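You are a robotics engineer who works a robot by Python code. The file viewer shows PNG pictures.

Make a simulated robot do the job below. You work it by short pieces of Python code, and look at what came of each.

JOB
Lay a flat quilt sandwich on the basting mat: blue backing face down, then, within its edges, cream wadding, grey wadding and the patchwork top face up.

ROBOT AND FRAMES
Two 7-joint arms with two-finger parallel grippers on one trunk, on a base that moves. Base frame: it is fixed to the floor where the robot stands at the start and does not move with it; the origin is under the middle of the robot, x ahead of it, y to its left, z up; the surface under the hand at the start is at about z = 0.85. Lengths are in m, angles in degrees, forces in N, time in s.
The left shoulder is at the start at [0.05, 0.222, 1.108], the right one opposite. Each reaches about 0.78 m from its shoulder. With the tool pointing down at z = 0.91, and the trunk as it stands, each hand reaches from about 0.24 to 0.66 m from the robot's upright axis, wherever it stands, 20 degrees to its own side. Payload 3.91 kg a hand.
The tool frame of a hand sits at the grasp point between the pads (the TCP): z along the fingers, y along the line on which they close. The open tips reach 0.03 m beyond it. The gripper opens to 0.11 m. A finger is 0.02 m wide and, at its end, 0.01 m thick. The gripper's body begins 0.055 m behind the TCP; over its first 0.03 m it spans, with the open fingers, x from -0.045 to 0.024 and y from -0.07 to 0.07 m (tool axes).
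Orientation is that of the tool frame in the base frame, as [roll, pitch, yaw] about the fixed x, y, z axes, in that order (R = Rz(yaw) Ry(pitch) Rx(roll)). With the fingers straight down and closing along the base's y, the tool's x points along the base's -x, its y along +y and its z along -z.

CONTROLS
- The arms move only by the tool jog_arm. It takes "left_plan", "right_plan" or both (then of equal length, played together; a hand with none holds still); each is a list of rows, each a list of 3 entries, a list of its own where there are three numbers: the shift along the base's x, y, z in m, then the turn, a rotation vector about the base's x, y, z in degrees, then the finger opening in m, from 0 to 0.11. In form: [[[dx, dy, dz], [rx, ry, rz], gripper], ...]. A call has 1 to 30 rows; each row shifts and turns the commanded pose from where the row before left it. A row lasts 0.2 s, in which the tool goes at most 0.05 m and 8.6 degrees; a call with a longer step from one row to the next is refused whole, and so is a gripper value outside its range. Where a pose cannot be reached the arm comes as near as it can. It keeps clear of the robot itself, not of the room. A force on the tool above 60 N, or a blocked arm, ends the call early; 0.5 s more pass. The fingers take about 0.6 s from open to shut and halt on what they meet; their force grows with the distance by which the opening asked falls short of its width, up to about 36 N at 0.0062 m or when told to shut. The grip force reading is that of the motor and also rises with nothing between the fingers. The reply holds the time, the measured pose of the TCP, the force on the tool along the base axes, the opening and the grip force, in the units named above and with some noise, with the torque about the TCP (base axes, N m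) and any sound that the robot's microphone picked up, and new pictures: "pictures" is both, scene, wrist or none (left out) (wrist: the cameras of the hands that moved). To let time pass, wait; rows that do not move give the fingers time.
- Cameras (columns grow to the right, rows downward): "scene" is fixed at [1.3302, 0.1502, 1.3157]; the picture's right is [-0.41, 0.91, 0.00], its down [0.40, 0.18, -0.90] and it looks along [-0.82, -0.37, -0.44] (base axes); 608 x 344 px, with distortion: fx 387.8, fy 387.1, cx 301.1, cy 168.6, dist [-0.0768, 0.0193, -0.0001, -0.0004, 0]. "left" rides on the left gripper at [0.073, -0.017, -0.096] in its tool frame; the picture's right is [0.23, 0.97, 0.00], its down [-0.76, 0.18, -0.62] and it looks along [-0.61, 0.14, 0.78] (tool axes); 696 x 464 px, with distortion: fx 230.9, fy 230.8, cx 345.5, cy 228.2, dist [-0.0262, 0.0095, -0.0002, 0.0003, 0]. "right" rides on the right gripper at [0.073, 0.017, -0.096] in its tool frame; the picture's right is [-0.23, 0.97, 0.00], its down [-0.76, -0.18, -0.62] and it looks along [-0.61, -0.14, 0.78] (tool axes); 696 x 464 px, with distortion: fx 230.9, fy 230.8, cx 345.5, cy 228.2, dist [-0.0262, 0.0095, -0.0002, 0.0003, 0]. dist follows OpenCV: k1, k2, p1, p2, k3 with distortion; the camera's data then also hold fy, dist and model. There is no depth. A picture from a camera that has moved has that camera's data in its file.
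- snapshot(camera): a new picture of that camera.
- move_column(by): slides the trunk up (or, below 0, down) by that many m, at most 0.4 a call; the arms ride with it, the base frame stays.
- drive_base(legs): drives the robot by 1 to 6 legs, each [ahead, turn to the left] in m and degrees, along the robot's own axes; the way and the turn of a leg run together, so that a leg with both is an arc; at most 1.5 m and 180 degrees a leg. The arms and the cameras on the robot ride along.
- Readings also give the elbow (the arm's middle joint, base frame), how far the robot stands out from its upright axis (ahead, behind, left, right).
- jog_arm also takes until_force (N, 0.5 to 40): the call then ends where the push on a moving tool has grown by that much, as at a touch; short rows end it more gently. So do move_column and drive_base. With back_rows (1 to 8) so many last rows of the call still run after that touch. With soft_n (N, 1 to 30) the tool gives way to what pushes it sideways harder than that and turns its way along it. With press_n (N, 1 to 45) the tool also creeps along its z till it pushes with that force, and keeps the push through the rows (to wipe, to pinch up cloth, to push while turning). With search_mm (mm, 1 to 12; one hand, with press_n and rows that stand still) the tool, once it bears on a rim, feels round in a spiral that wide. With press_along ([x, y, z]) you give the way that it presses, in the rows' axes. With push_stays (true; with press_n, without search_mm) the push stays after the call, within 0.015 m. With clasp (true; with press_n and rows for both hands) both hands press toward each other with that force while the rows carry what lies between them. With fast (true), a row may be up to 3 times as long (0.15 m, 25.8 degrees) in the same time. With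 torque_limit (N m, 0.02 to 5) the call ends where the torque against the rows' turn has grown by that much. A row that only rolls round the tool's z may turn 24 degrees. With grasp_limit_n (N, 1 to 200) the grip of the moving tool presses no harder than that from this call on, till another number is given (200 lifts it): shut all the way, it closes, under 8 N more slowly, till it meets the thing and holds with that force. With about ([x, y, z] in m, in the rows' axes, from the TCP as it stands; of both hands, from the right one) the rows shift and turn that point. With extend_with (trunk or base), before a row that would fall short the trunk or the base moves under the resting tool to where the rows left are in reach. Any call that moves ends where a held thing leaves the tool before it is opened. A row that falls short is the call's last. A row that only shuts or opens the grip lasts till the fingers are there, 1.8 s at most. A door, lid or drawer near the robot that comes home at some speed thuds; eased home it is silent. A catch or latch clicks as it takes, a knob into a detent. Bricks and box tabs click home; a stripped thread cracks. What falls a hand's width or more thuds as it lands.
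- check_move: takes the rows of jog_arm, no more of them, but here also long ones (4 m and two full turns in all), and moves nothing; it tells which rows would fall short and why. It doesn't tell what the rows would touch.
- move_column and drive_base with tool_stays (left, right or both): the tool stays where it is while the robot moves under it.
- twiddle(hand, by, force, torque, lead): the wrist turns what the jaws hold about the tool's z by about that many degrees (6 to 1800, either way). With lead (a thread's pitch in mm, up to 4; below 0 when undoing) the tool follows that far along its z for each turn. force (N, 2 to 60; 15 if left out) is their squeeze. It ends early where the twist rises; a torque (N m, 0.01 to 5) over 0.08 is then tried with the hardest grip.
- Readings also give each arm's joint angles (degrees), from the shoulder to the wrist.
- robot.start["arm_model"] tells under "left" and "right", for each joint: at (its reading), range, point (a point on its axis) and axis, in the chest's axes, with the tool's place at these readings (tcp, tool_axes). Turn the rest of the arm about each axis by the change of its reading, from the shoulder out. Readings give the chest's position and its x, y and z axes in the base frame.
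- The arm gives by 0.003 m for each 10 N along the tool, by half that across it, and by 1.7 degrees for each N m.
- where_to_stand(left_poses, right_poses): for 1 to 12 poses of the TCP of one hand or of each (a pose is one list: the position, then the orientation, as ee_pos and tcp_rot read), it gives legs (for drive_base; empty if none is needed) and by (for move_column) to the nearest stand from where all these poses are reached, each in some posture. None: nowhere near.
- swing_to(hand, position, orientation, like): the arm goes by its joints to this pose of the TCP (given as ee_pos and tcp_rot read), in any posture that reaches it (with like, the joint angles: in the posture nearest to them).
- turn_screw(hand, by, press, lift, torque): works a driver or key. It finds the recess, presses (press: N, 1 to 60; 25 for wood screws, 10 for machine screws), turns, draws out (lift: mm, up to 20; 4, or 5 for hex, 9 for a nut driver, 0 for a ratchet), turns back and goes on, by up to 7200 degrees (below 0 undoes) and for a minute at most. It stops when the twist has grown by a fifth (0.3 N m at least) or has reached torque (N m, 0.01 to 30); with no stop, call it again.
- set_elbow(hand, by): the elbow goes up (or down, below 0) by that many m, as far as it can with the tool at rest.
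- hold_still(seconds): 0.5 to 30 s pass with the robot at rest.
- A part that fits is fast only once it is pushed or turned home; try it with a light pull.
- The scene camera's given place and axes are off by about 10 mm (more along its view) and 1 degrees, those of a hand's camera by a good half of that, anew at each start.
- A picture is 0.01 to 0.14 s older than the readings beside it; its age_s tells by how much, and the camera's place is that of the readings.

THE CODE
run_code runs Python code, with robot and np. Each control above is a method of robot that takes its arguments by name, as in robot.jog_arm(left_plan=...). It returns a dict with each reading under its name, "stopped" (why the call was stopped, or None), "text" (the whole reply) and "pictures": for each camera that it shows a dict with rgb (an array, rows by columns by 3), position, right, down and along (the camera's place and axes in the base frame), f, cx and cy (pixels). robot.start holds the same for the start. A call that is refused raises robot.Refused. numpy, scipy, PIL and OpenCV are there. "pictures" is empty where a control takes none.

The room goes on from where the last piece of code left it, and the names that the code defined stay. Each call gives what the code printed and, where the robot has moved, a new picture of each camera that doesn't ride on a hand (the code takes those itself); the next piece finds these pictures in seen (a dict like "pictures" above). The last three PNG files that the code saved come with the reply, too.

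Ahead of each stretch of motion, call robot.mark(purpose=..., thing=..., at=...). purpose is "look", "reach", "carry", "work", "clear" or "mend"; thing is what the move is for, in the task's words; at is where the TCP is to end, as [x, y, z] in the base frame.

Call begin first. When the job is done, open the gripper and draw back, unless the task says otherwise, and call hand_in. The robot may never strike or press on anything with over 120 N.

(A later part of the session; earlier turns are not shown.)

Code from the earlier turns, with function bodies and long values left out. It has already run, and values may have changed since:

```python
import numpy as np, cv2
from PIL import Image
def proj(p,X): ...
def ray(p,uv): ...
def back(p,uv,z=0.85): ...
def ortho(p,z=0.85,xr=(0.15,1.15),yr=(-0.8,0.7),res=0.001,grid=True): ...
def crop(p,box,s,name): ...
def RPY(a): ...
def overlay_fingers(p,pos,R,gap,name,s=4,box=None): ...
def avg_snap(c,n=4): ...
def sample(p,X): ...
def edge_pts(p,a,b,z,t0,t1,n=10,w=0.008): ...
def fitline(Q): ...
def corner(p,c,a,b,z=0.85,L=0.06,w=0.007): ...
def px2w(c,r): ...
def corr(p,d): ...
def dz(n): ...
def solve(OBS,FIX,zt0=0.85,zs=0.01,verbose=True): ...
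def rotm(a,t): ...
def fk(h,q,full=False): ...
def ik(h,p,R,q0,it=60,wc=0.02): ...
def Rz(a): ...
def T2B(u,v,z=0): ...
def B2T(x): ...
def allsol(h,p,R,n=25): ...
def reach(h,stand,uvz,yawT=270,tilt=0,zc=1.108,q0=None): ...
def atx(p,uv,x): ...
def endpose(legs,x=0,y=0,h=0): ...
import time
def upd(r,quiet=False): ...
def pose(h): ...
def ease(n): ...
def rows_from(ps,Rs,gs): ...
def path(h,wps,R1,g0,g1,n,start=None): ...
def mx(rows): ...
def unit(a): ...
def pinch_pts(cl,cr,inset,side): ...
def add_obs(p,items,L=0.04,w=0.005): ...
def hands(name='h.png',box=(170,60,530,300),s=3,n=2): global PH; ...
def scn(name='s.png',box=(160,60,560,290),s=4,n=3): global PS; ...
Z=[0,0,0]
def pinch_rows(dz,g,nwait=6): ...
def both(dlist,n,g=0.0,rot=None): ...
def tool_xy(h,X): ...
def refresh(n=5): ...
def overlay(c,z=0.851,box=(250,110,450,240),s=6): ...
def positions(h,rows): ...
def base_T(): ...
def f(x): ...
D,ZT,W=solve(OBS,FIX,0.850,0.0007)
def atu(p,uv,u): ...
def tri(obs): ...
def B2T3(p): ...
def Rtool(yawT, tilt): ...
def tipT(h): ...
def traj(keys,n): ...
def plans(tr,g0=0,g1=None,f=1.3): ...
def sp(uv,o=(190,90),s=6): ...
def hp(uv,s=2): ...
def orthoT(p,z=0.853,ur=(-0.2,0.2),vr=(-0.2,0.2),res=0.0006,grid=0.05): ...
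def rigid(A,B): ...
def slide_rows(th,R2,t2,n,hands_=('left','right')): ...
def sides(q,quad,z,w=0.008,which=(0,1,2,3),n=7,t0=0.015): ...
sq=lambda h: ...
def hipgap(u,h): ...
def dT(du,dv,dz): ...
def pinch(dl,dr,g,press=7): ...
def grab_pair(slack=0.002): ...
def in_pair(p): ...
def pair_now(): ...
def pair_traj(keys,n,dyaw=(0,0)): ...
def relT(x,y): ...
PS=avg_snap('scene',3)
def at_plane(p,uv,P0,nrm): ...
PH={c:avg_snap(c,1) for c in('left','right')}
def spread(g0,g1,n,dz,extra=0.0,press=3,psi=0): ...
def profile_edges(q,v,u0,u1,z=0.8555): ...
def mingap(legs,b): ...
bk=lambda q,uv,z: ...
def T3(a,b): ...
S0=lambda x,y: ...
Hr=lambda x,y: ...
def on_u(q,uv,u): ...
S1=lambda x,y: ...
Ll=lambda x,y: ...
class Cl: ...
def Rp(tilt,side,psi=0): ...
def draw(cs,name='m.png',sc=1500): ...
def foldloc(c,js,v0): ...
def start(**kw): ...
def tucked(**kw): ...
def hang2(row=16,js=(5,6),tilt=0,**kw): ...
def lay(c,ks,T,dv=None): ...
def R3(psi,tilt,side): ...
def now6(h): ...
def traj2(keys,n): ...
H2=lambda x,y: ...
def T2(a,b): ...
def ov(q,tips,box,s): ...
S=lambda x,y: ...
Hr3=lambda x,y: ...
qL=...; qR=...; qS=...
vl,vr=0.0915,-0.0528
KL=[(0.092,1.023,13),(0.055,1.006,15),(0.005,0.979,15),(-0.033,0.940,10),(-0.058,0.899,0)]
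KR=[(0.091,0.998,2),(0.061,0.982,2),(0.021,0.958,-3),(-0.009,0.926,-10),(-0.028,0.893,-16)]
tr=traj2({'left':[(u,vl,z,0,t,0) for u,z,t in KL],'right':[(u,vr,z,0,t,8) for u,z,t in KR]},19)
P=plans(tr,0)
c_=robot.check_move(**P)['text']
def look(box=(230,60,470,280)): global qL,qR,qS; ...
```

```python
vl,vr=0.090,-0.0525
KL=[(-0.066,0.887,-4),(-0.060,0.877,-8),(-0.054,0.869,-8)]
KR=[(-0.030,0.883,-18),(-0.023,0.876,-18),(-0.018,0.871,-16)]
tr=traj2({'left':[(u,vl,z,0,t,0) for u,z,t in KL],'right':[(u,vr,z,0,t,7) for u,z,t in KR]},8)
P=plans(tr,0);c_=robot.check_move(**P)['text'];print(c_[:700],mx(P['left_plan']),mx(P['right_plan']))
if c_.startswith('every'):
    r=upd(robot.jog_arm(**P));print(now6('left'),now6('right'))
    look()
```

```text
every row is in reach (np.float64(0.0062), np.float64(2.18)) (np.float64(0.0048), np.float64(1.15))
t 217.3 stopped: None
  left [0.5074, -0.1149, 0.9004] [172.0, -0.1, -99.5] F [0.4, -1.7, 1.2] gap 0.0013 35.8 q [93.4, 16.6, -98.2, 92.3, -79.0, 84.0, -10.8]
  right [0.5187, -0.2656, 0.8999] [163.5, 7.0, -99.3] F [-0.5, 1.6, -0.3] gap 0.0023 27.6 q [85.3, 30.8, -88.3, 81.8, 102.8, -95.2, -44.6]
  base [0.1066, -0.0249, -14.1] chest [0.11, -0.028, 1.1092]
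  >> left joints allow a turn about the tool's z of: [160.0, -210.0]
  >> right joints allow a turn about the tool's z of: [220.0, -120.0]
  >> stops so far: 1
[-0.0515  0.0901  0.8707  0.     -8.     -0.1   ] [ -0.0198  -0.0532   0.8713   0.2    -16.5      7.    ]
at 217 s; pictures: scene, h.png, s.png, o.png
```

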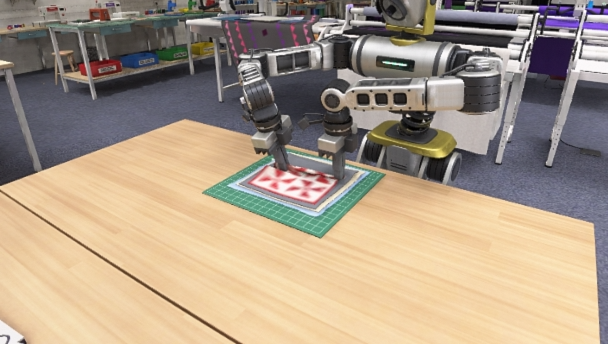

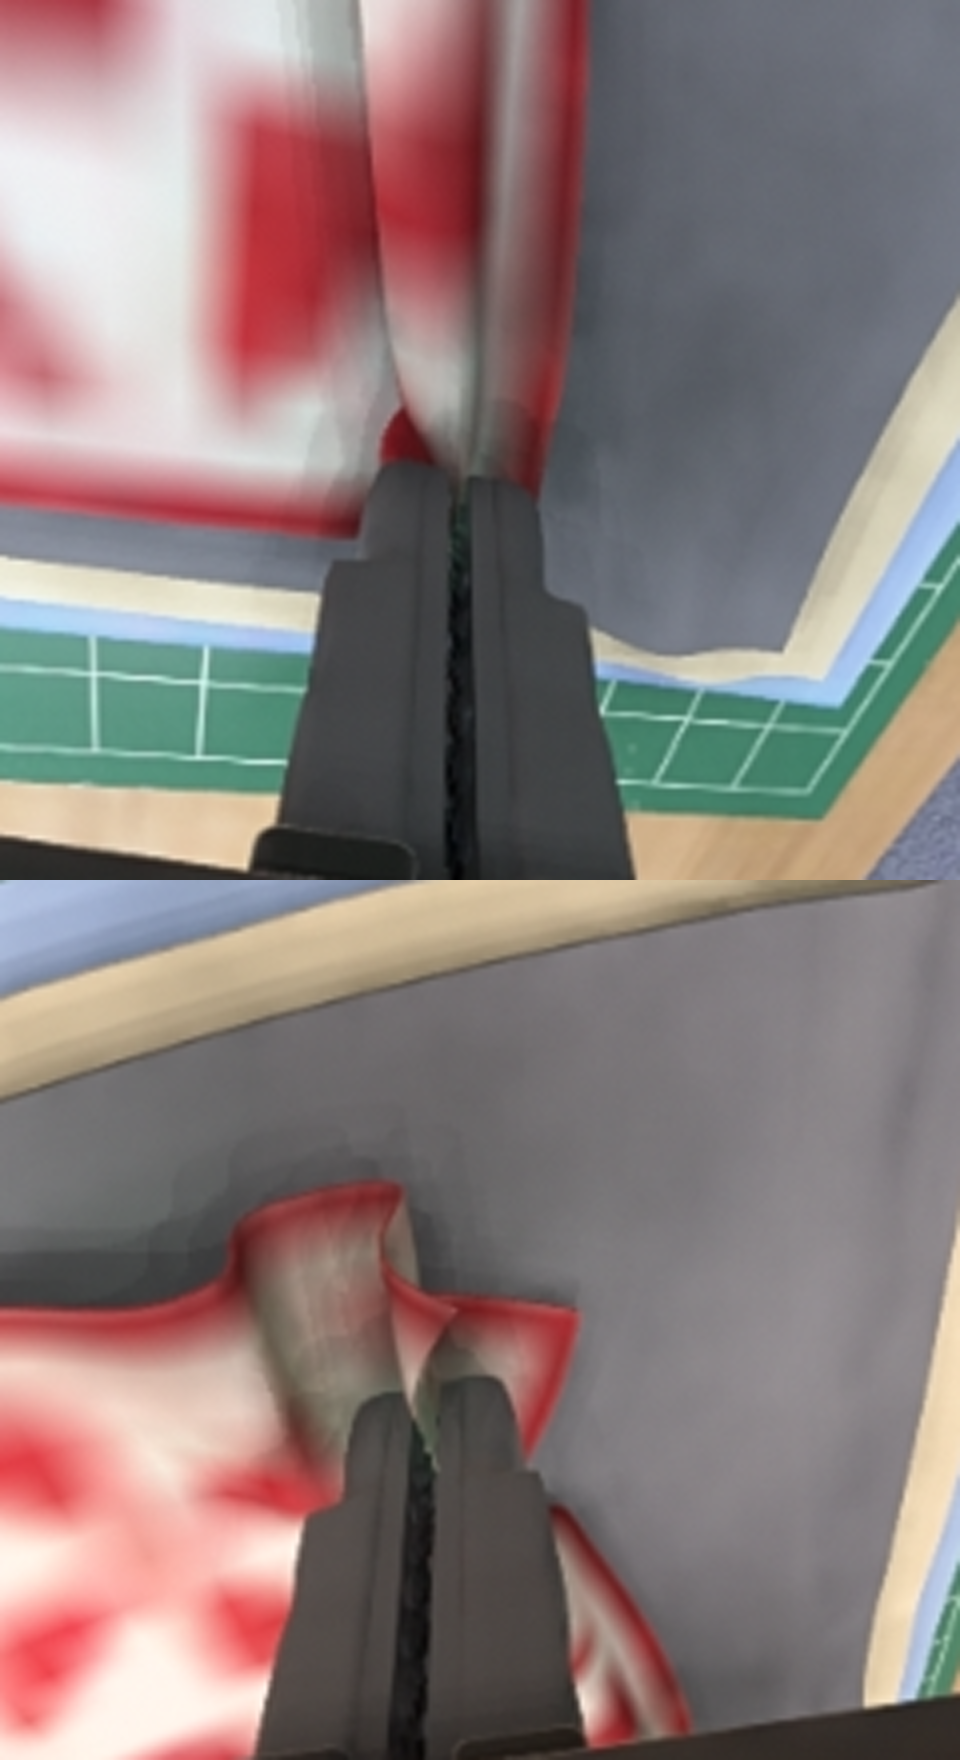

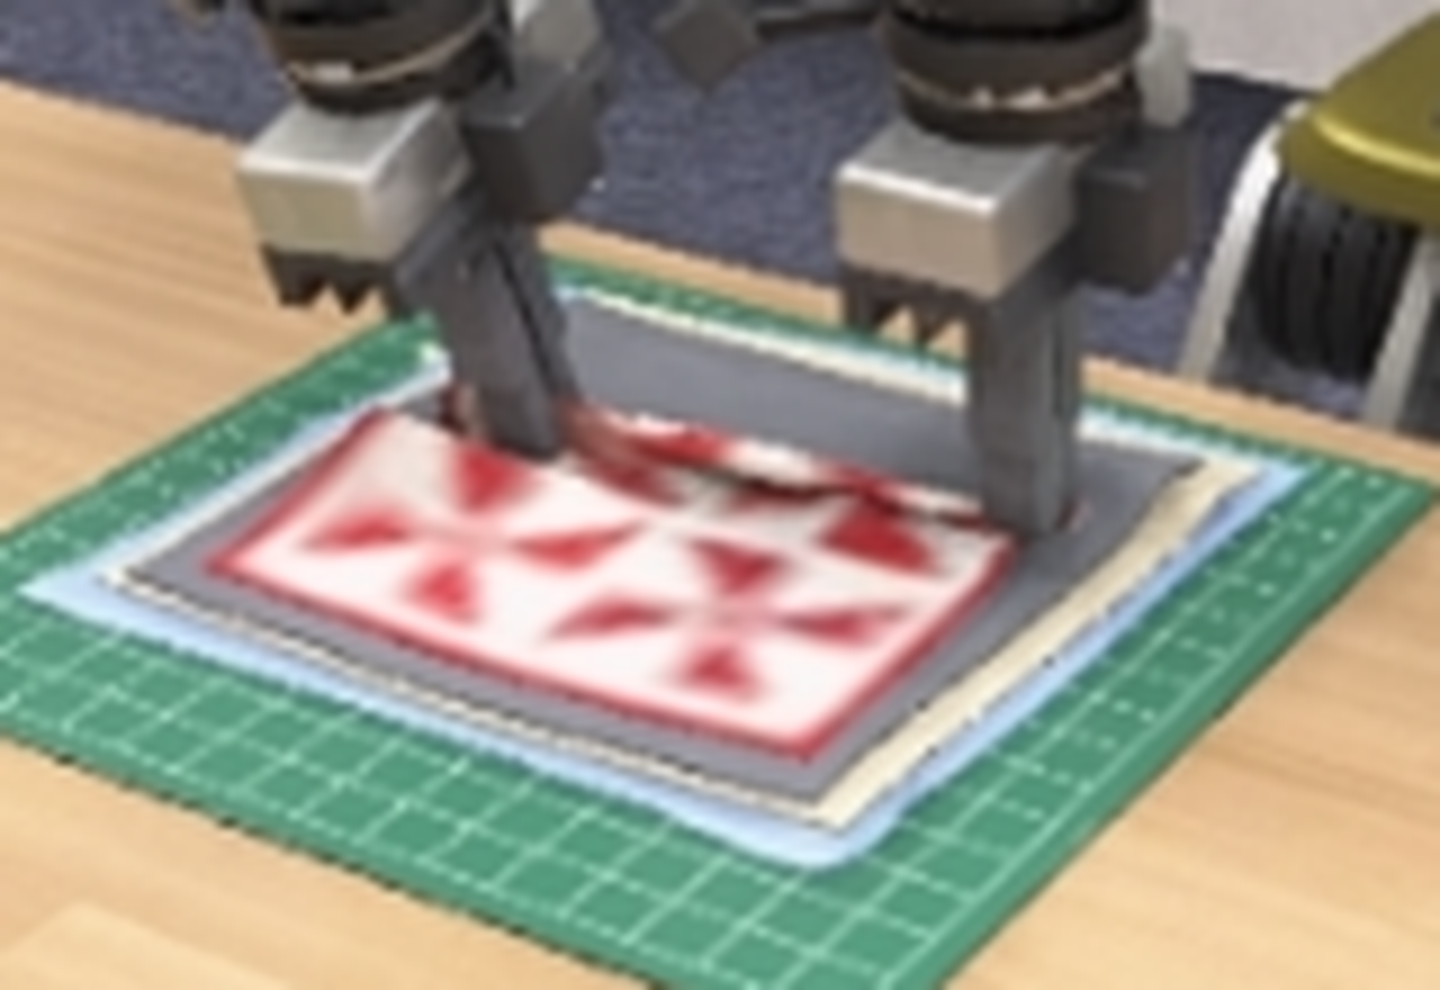

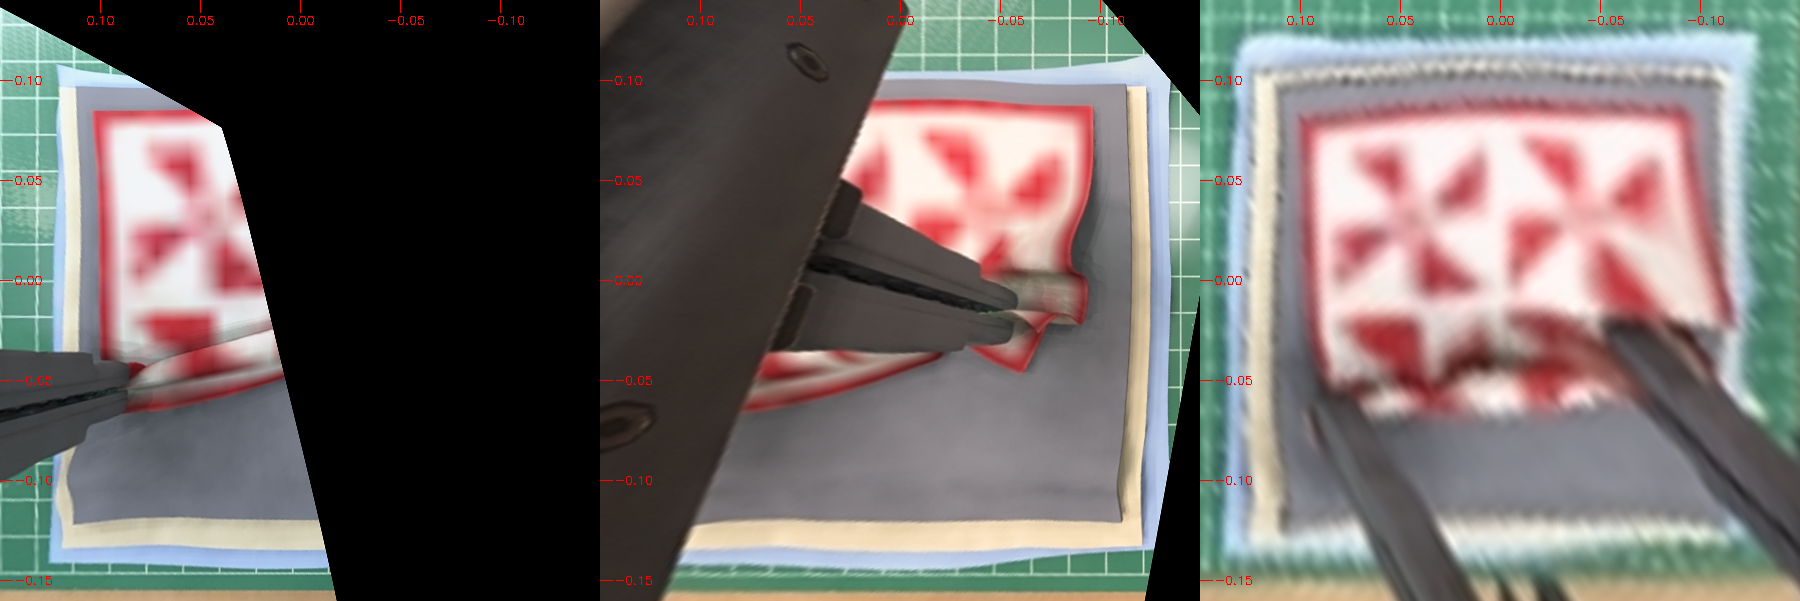

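```python
KL=[(-0.062,0.868,-7),(-0.073,0.8665,-3)]
KR=[(-0.030,0.869,-12),(-0.040,0.8675,-3)]
tr=traj2({'left':[(u,0.089,z,0,t,0) for u,z,t in KL],'right':[(u,-0.054,z,0,t,s_) for (u,z,t),s_ in zip(KR,(7,6))]},7)
P=plans(tr,0);c_=robot.check_move(**P)['text'];print(c_[:700],mx(P['left_plan']),mx(P['right_plan']))
if c_.startswith('every'):
    r=upd(robot.jog_arm(**P));print(now6('left'),now6('right'))
    look()
```

```text
every row is in reach (np.float64(0.0049), np.float64(1.35)) (np.float64(0.0054), np.float64(3.06))
t 219.1 stopped: None
  left [0.4819, -0.1117, 0.8961] [177.0, -0.1, -99.3] F [0.5, -0.8, 0.5] gap 0.0013 35.7 q [96.0, 17.3, -100.2, 101.4, -83.0, 80.6, -2.4]
  right [0.4928, -0.2603, 0.8989] [177.1, 6.1, -99.5] F [0.6, 0.5, 1.6] gap 0.0023 27.5 q [88.9, 39.8, -91.8, 102.5, 94.4, -84.2, -32.5]
  base [0.1066, -0.0249, -14.1] chest [0.11, -0.0278, 1.1039]
  >> left joints allow a turn about the tool's z of: [170.0, -200.0]
  >> right joints allow a turn about the tool's z of: [200.0, -140.0]
  >> stops so far: 1
[-0.0746  0.089   0.8661  0.2    -3.     -0.1   ] [-0.0392 -0.0525  0.8691  0.     -2.9     6.1   ]
at 219 s; pictures: scene, h.png, s.png, o.png
```

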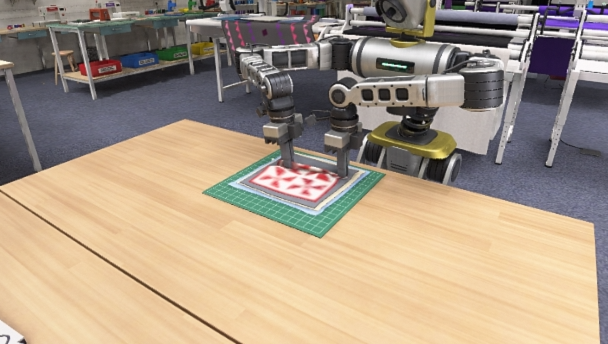

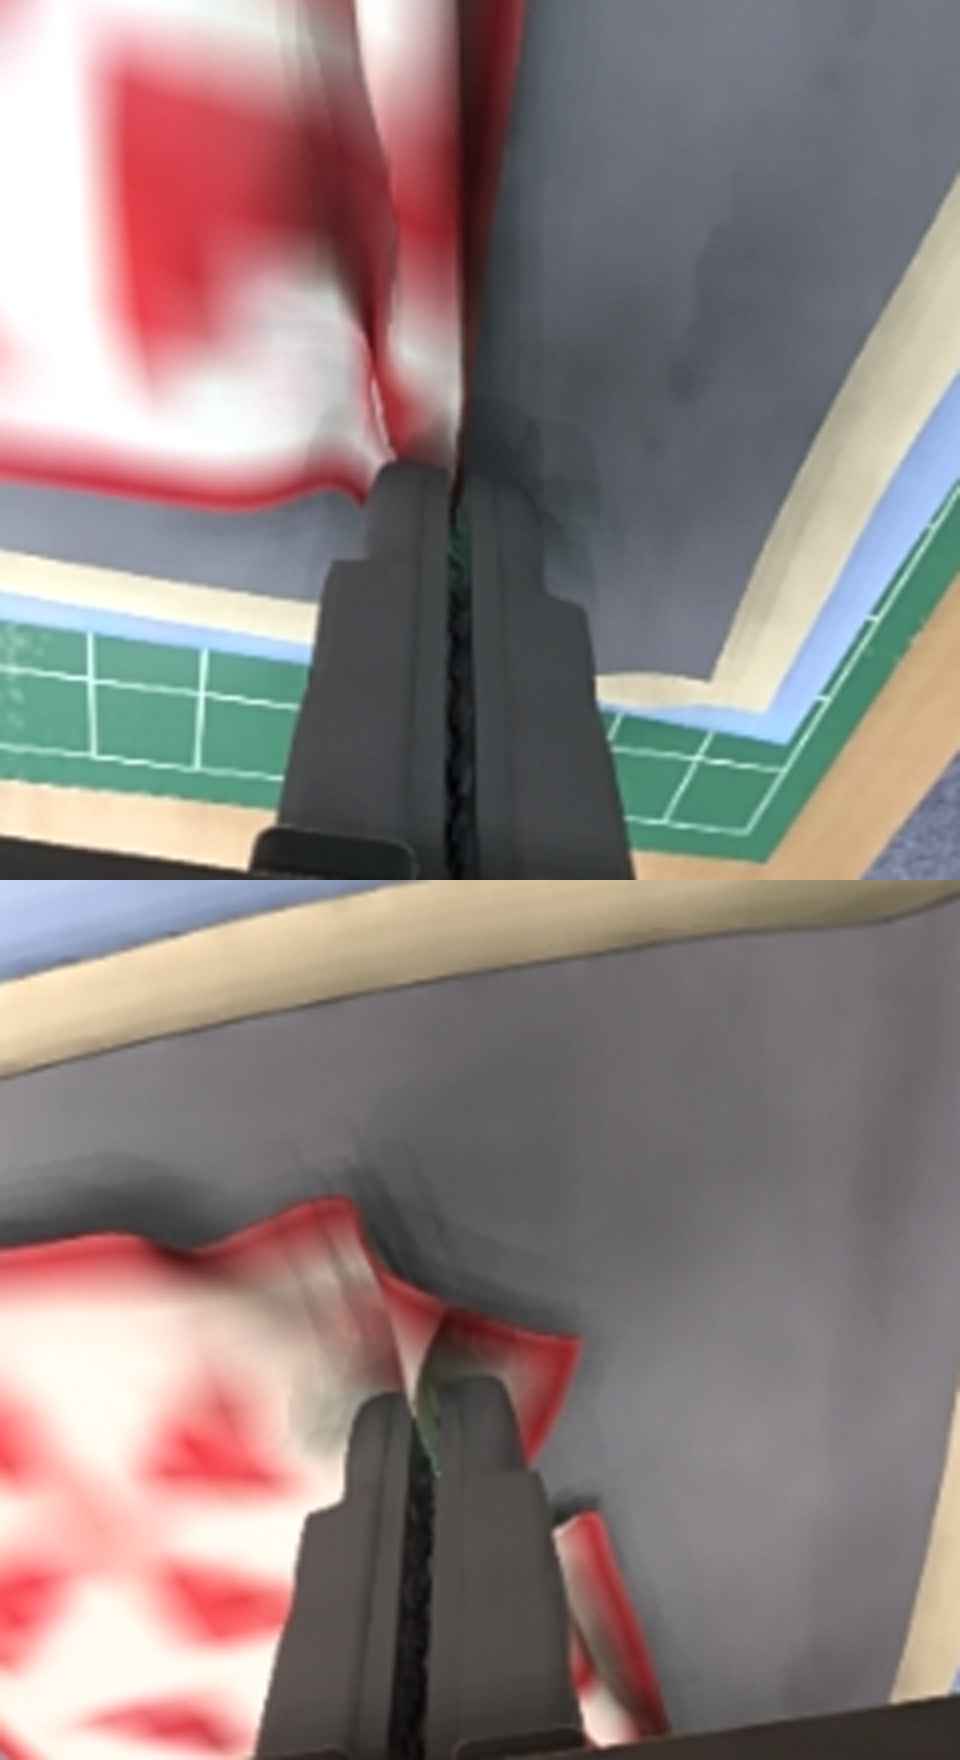

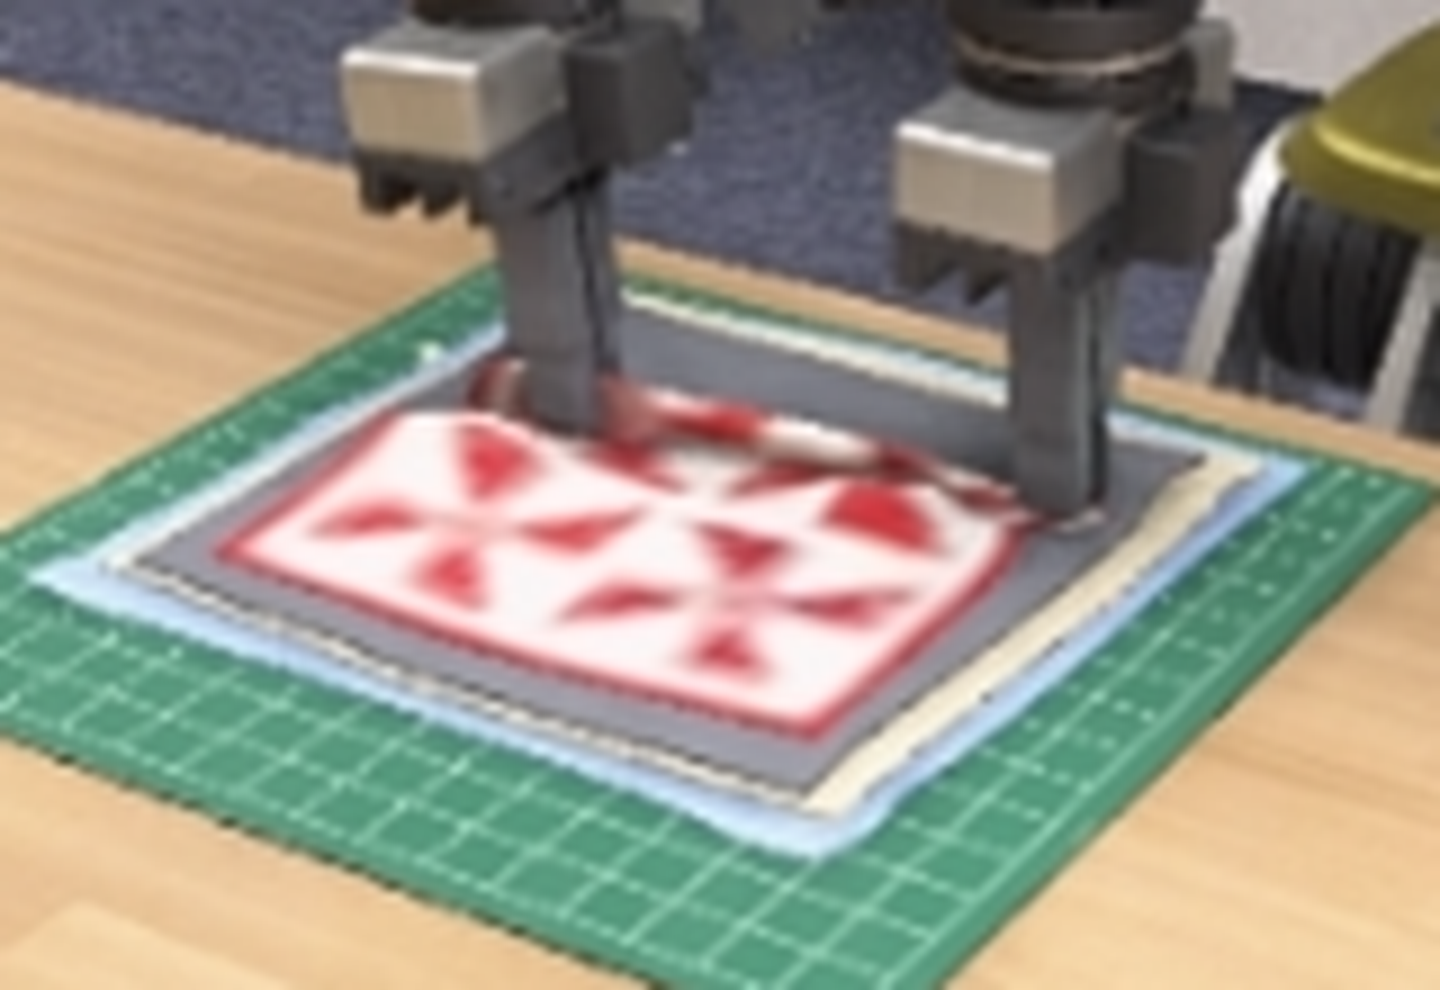

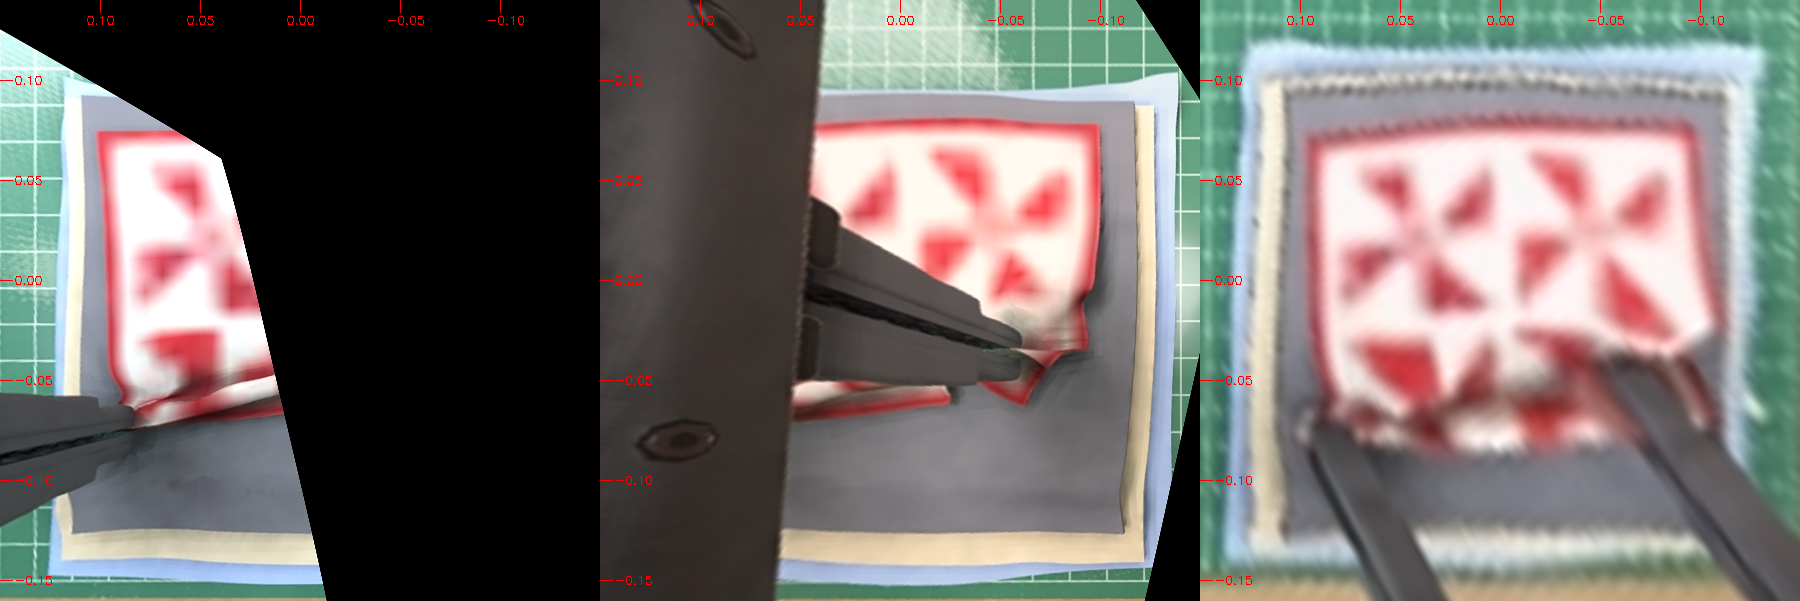

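```python
KL=[(-0.073,0.876,-10),(-0.069,0.886,-25)]
tr=traj2({'left':[(u,0.088,z,0,t,-2) for u,z,t in KL]},6)
P=plans(tr,0);c_=robot.check_move(**P)['text'];print(c_[:700],mx(P['left_plan']))
if c_.startswith('every'):
    robot.mark(purpose='mend',thing='patchwork top, near left corner',at=T2B(-0.05,0.088,0.90).round(3).tolist())
    r=upd(robot.jog_arm(**P));print(now6('left'),now6('right'))
    look()
```

```text
every row is in reach (np.float64(0.0054), np.float64(5.33))
t 220.5 stopped: None
  left [0.5001, -0.1142, 0.9125] [155.2, -1.9, -99.4] F [0.1, -0.4, -0.9] gap 0.0013 36.1 q [90.7, 15.0, -94.7, 81.0, -64.5, 92.3, -20.1]
  right [0.4924, -0.2603, 0.8991] [177.3, 6.2, -99.5] F [1.1, 0.1, 1.8] gap 0.0023 27.2 q [88.8, 40.0, -91.7, 102.8, 94.3, -84.0, -32.5]
  base [0.1066, -0.0249, -14.1] chest [0.1102, -0.0278, 1.1039]
  >> left joints allow a turn about the tool's z of: [150.0, -220.0]
  >> stops so far: 1
[ -0.0672   0.0887   0.8853   0.1    -24.8     -1.9   ] [-0.0395 -0.0525  0.8693  0.     -2.7     6.2   ]
at 221 s; pictures: scene, h.png, s.png, o.png
```

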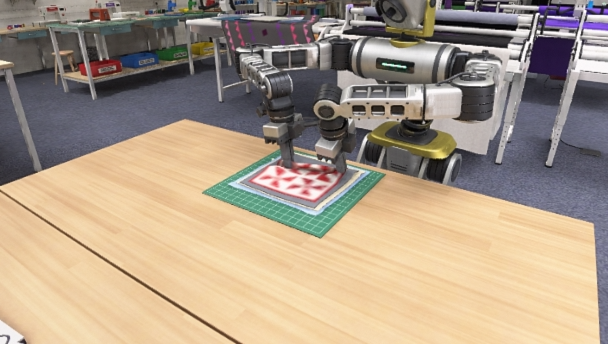

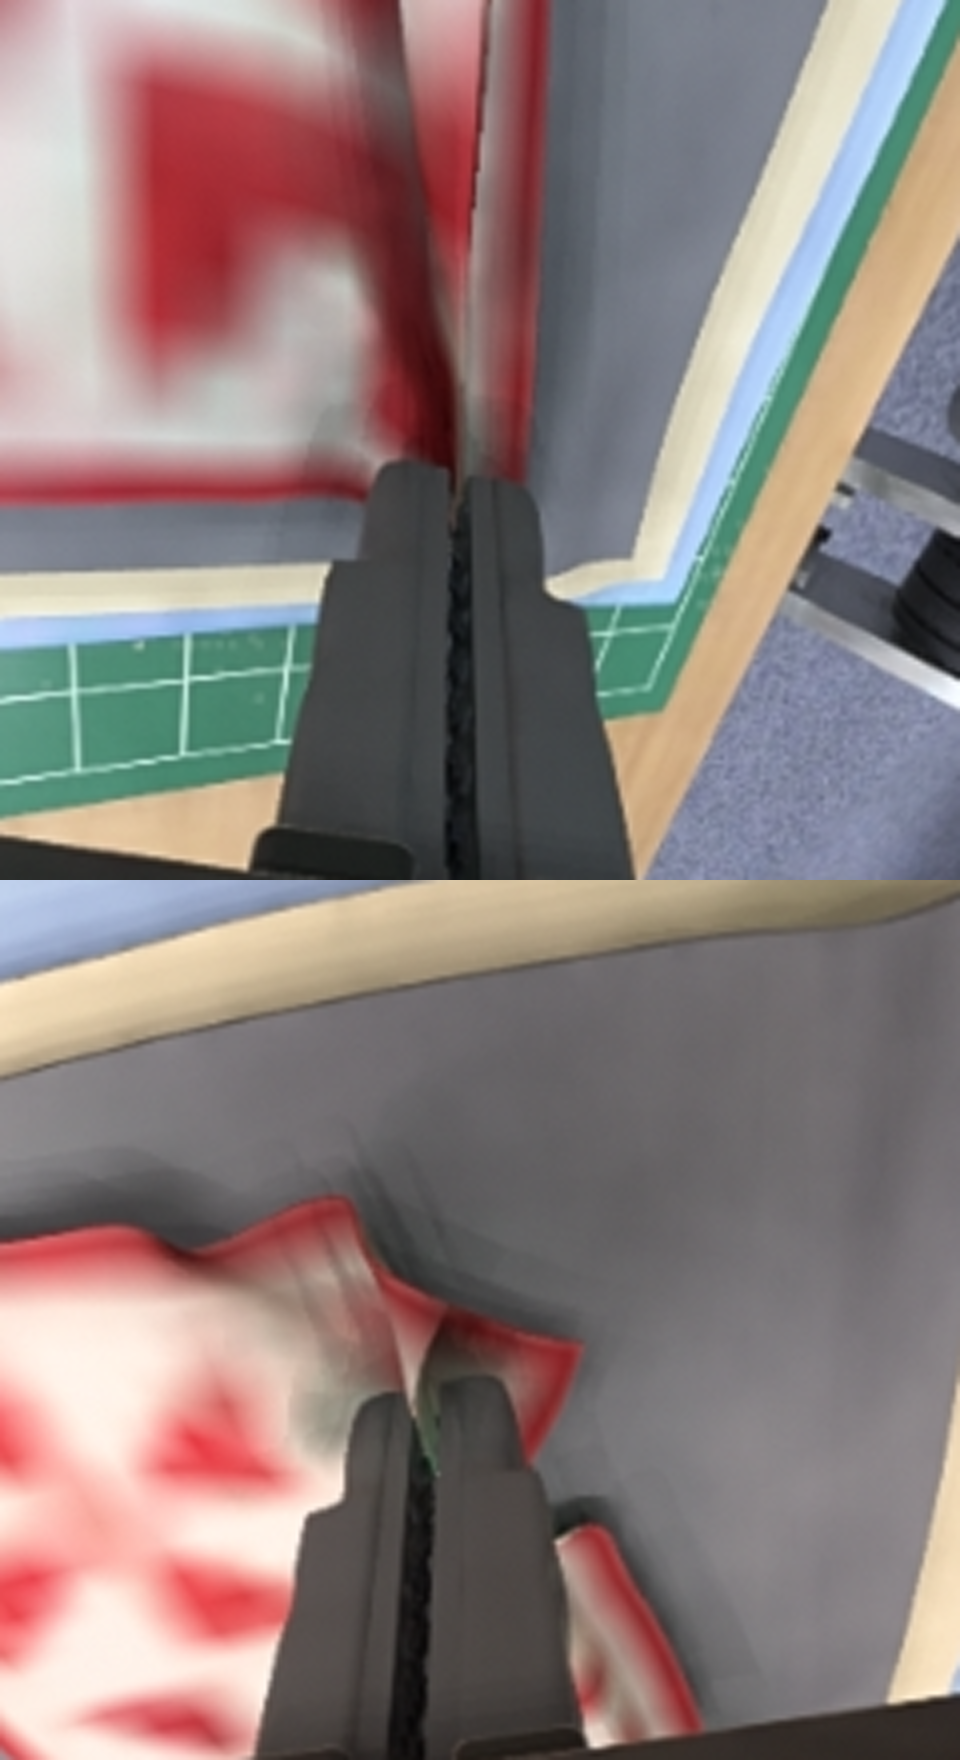

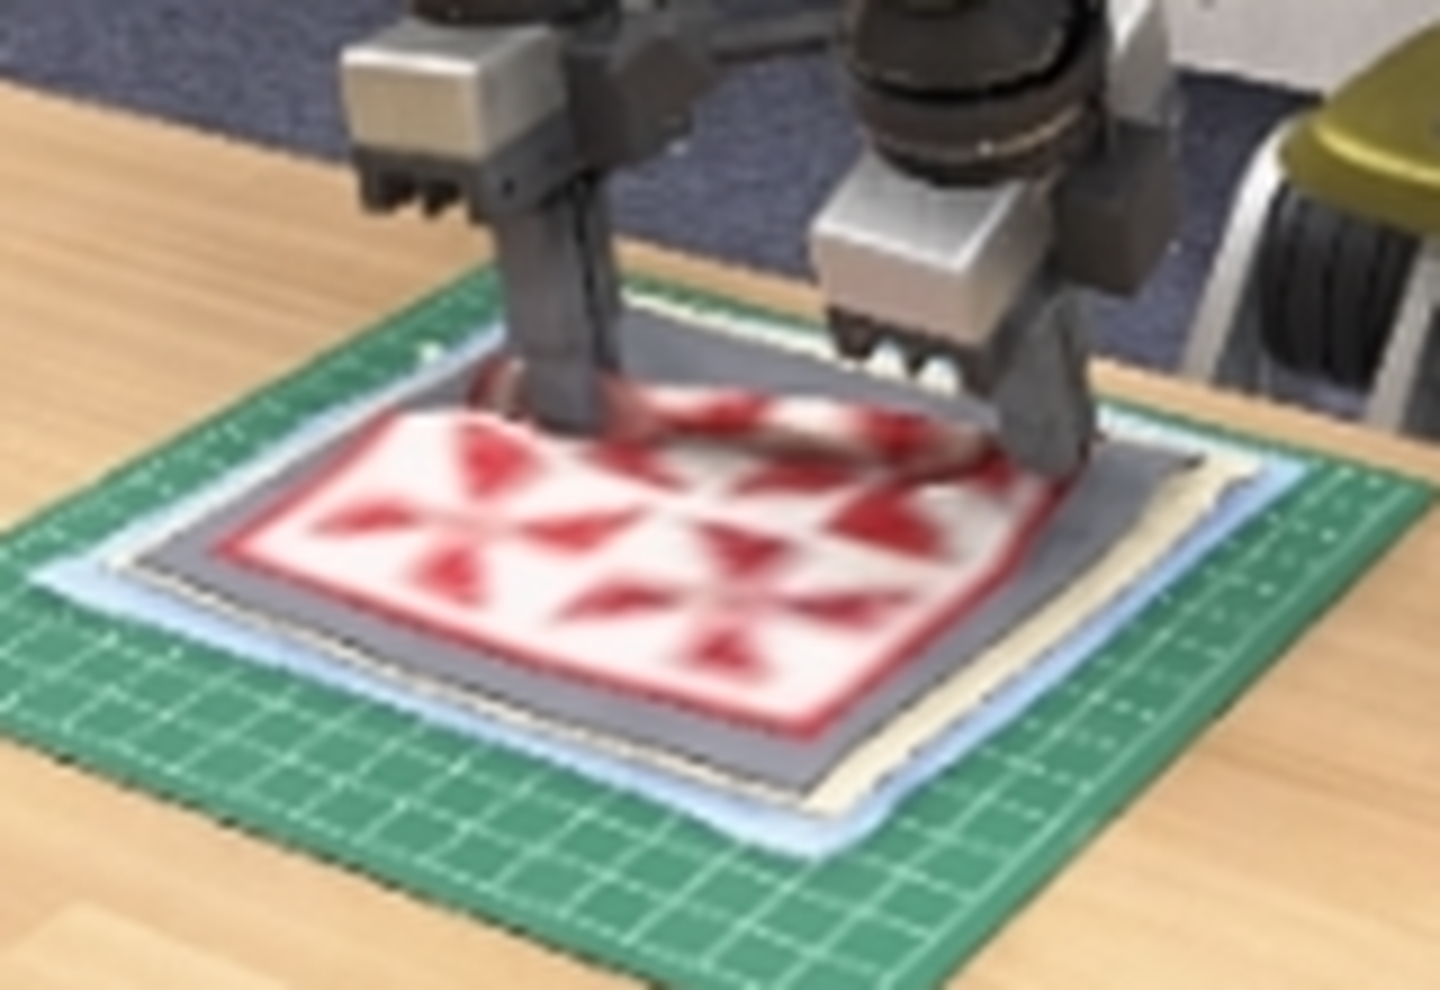

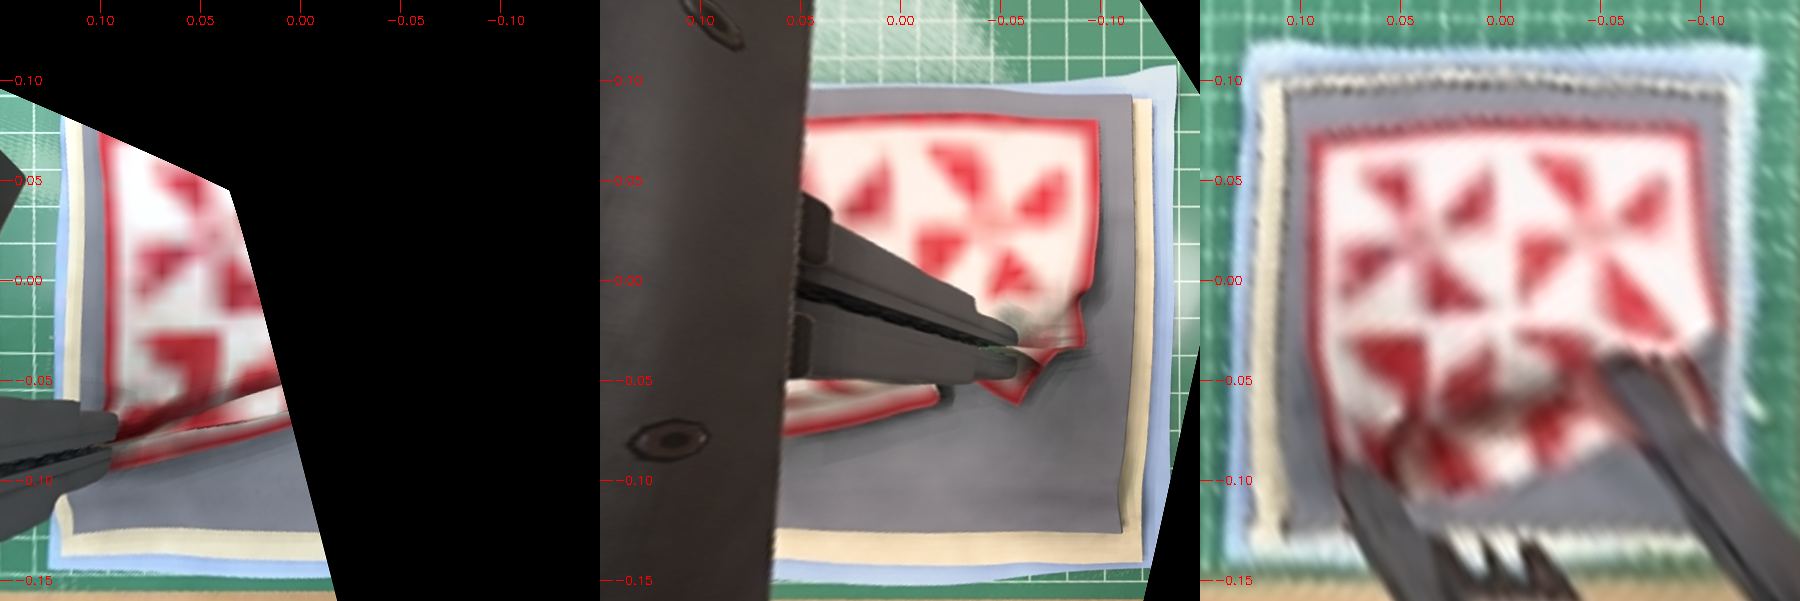

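```python
tr=traj2({'left':[(-0.066,0.088,0.879,0,-27,-1),(-0.0635,0.088,0.8735,0,-27,0)]},4)
P=plans(tr,0);R_=R3(0,-27,0);yo=R_[:,1]*np.sign(R_[:,1]@np.array(dT(-1,0,0)))
g=0.0013
for g1 in(0.008,0.016,0.024,0.03):
    P['left_plan'].append([(yo*(g1-g)/2).round(5).tolist(),Z,g1]);g=g1
P['left_plan'].append([Z,Z,0.03])
c_=robot.check_move(**P)['text'];print(c_[:700],mx(P['left_plan']),yo)
if c_.startswith('every'):
    robot.mark(purpose='carry',thing='patchwork top, near left corner',at=T2B(-0.063,0.088,0.906).round(3).tolist())
    r=upd(robot.jog_arm(**P));print(now6('left'),now6('right'))
    look()
```

```text
every row is in reach (np.float64(0.0044), np.float64(1.32)) [-0.8788  0.1471  0.454 ]
t 222.6 stopped: None
  left [0.4906, -0.1146, 0.9077] [152.9, -0.2, -99.7] F [0.5, -0.3, 0.0] gap 0.0295 0.2 q [89.9, 13.6, -95.2, 80.0, -63.6, 93.7, -19.5]
  right [0.4924, -0.2603, 0.8991] [177.3, 6.2, -99.5] F [-0.1, -0.2, 1.9] gap 0.0023 27.6 q [88.8, 40.0, -91.7, 102.8, 94.3, -84.0, -32.5]
  base [0.1066, -0.0249, -14.1] chest [0.1101, -0.0277, 1.1039]
  >> left joints allow a turn about the tool's z of: [150.0, -220.0]
  >> stops so far: 1
[ -0.0776   0.0876   0.881   -0.2    -27.1     -0.2   ] [-0.0395 -0.0525  0.8693  0.     -2.7     6.2   ]
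at 223 s; pictures: scene, h.png, s.png, o.png
```

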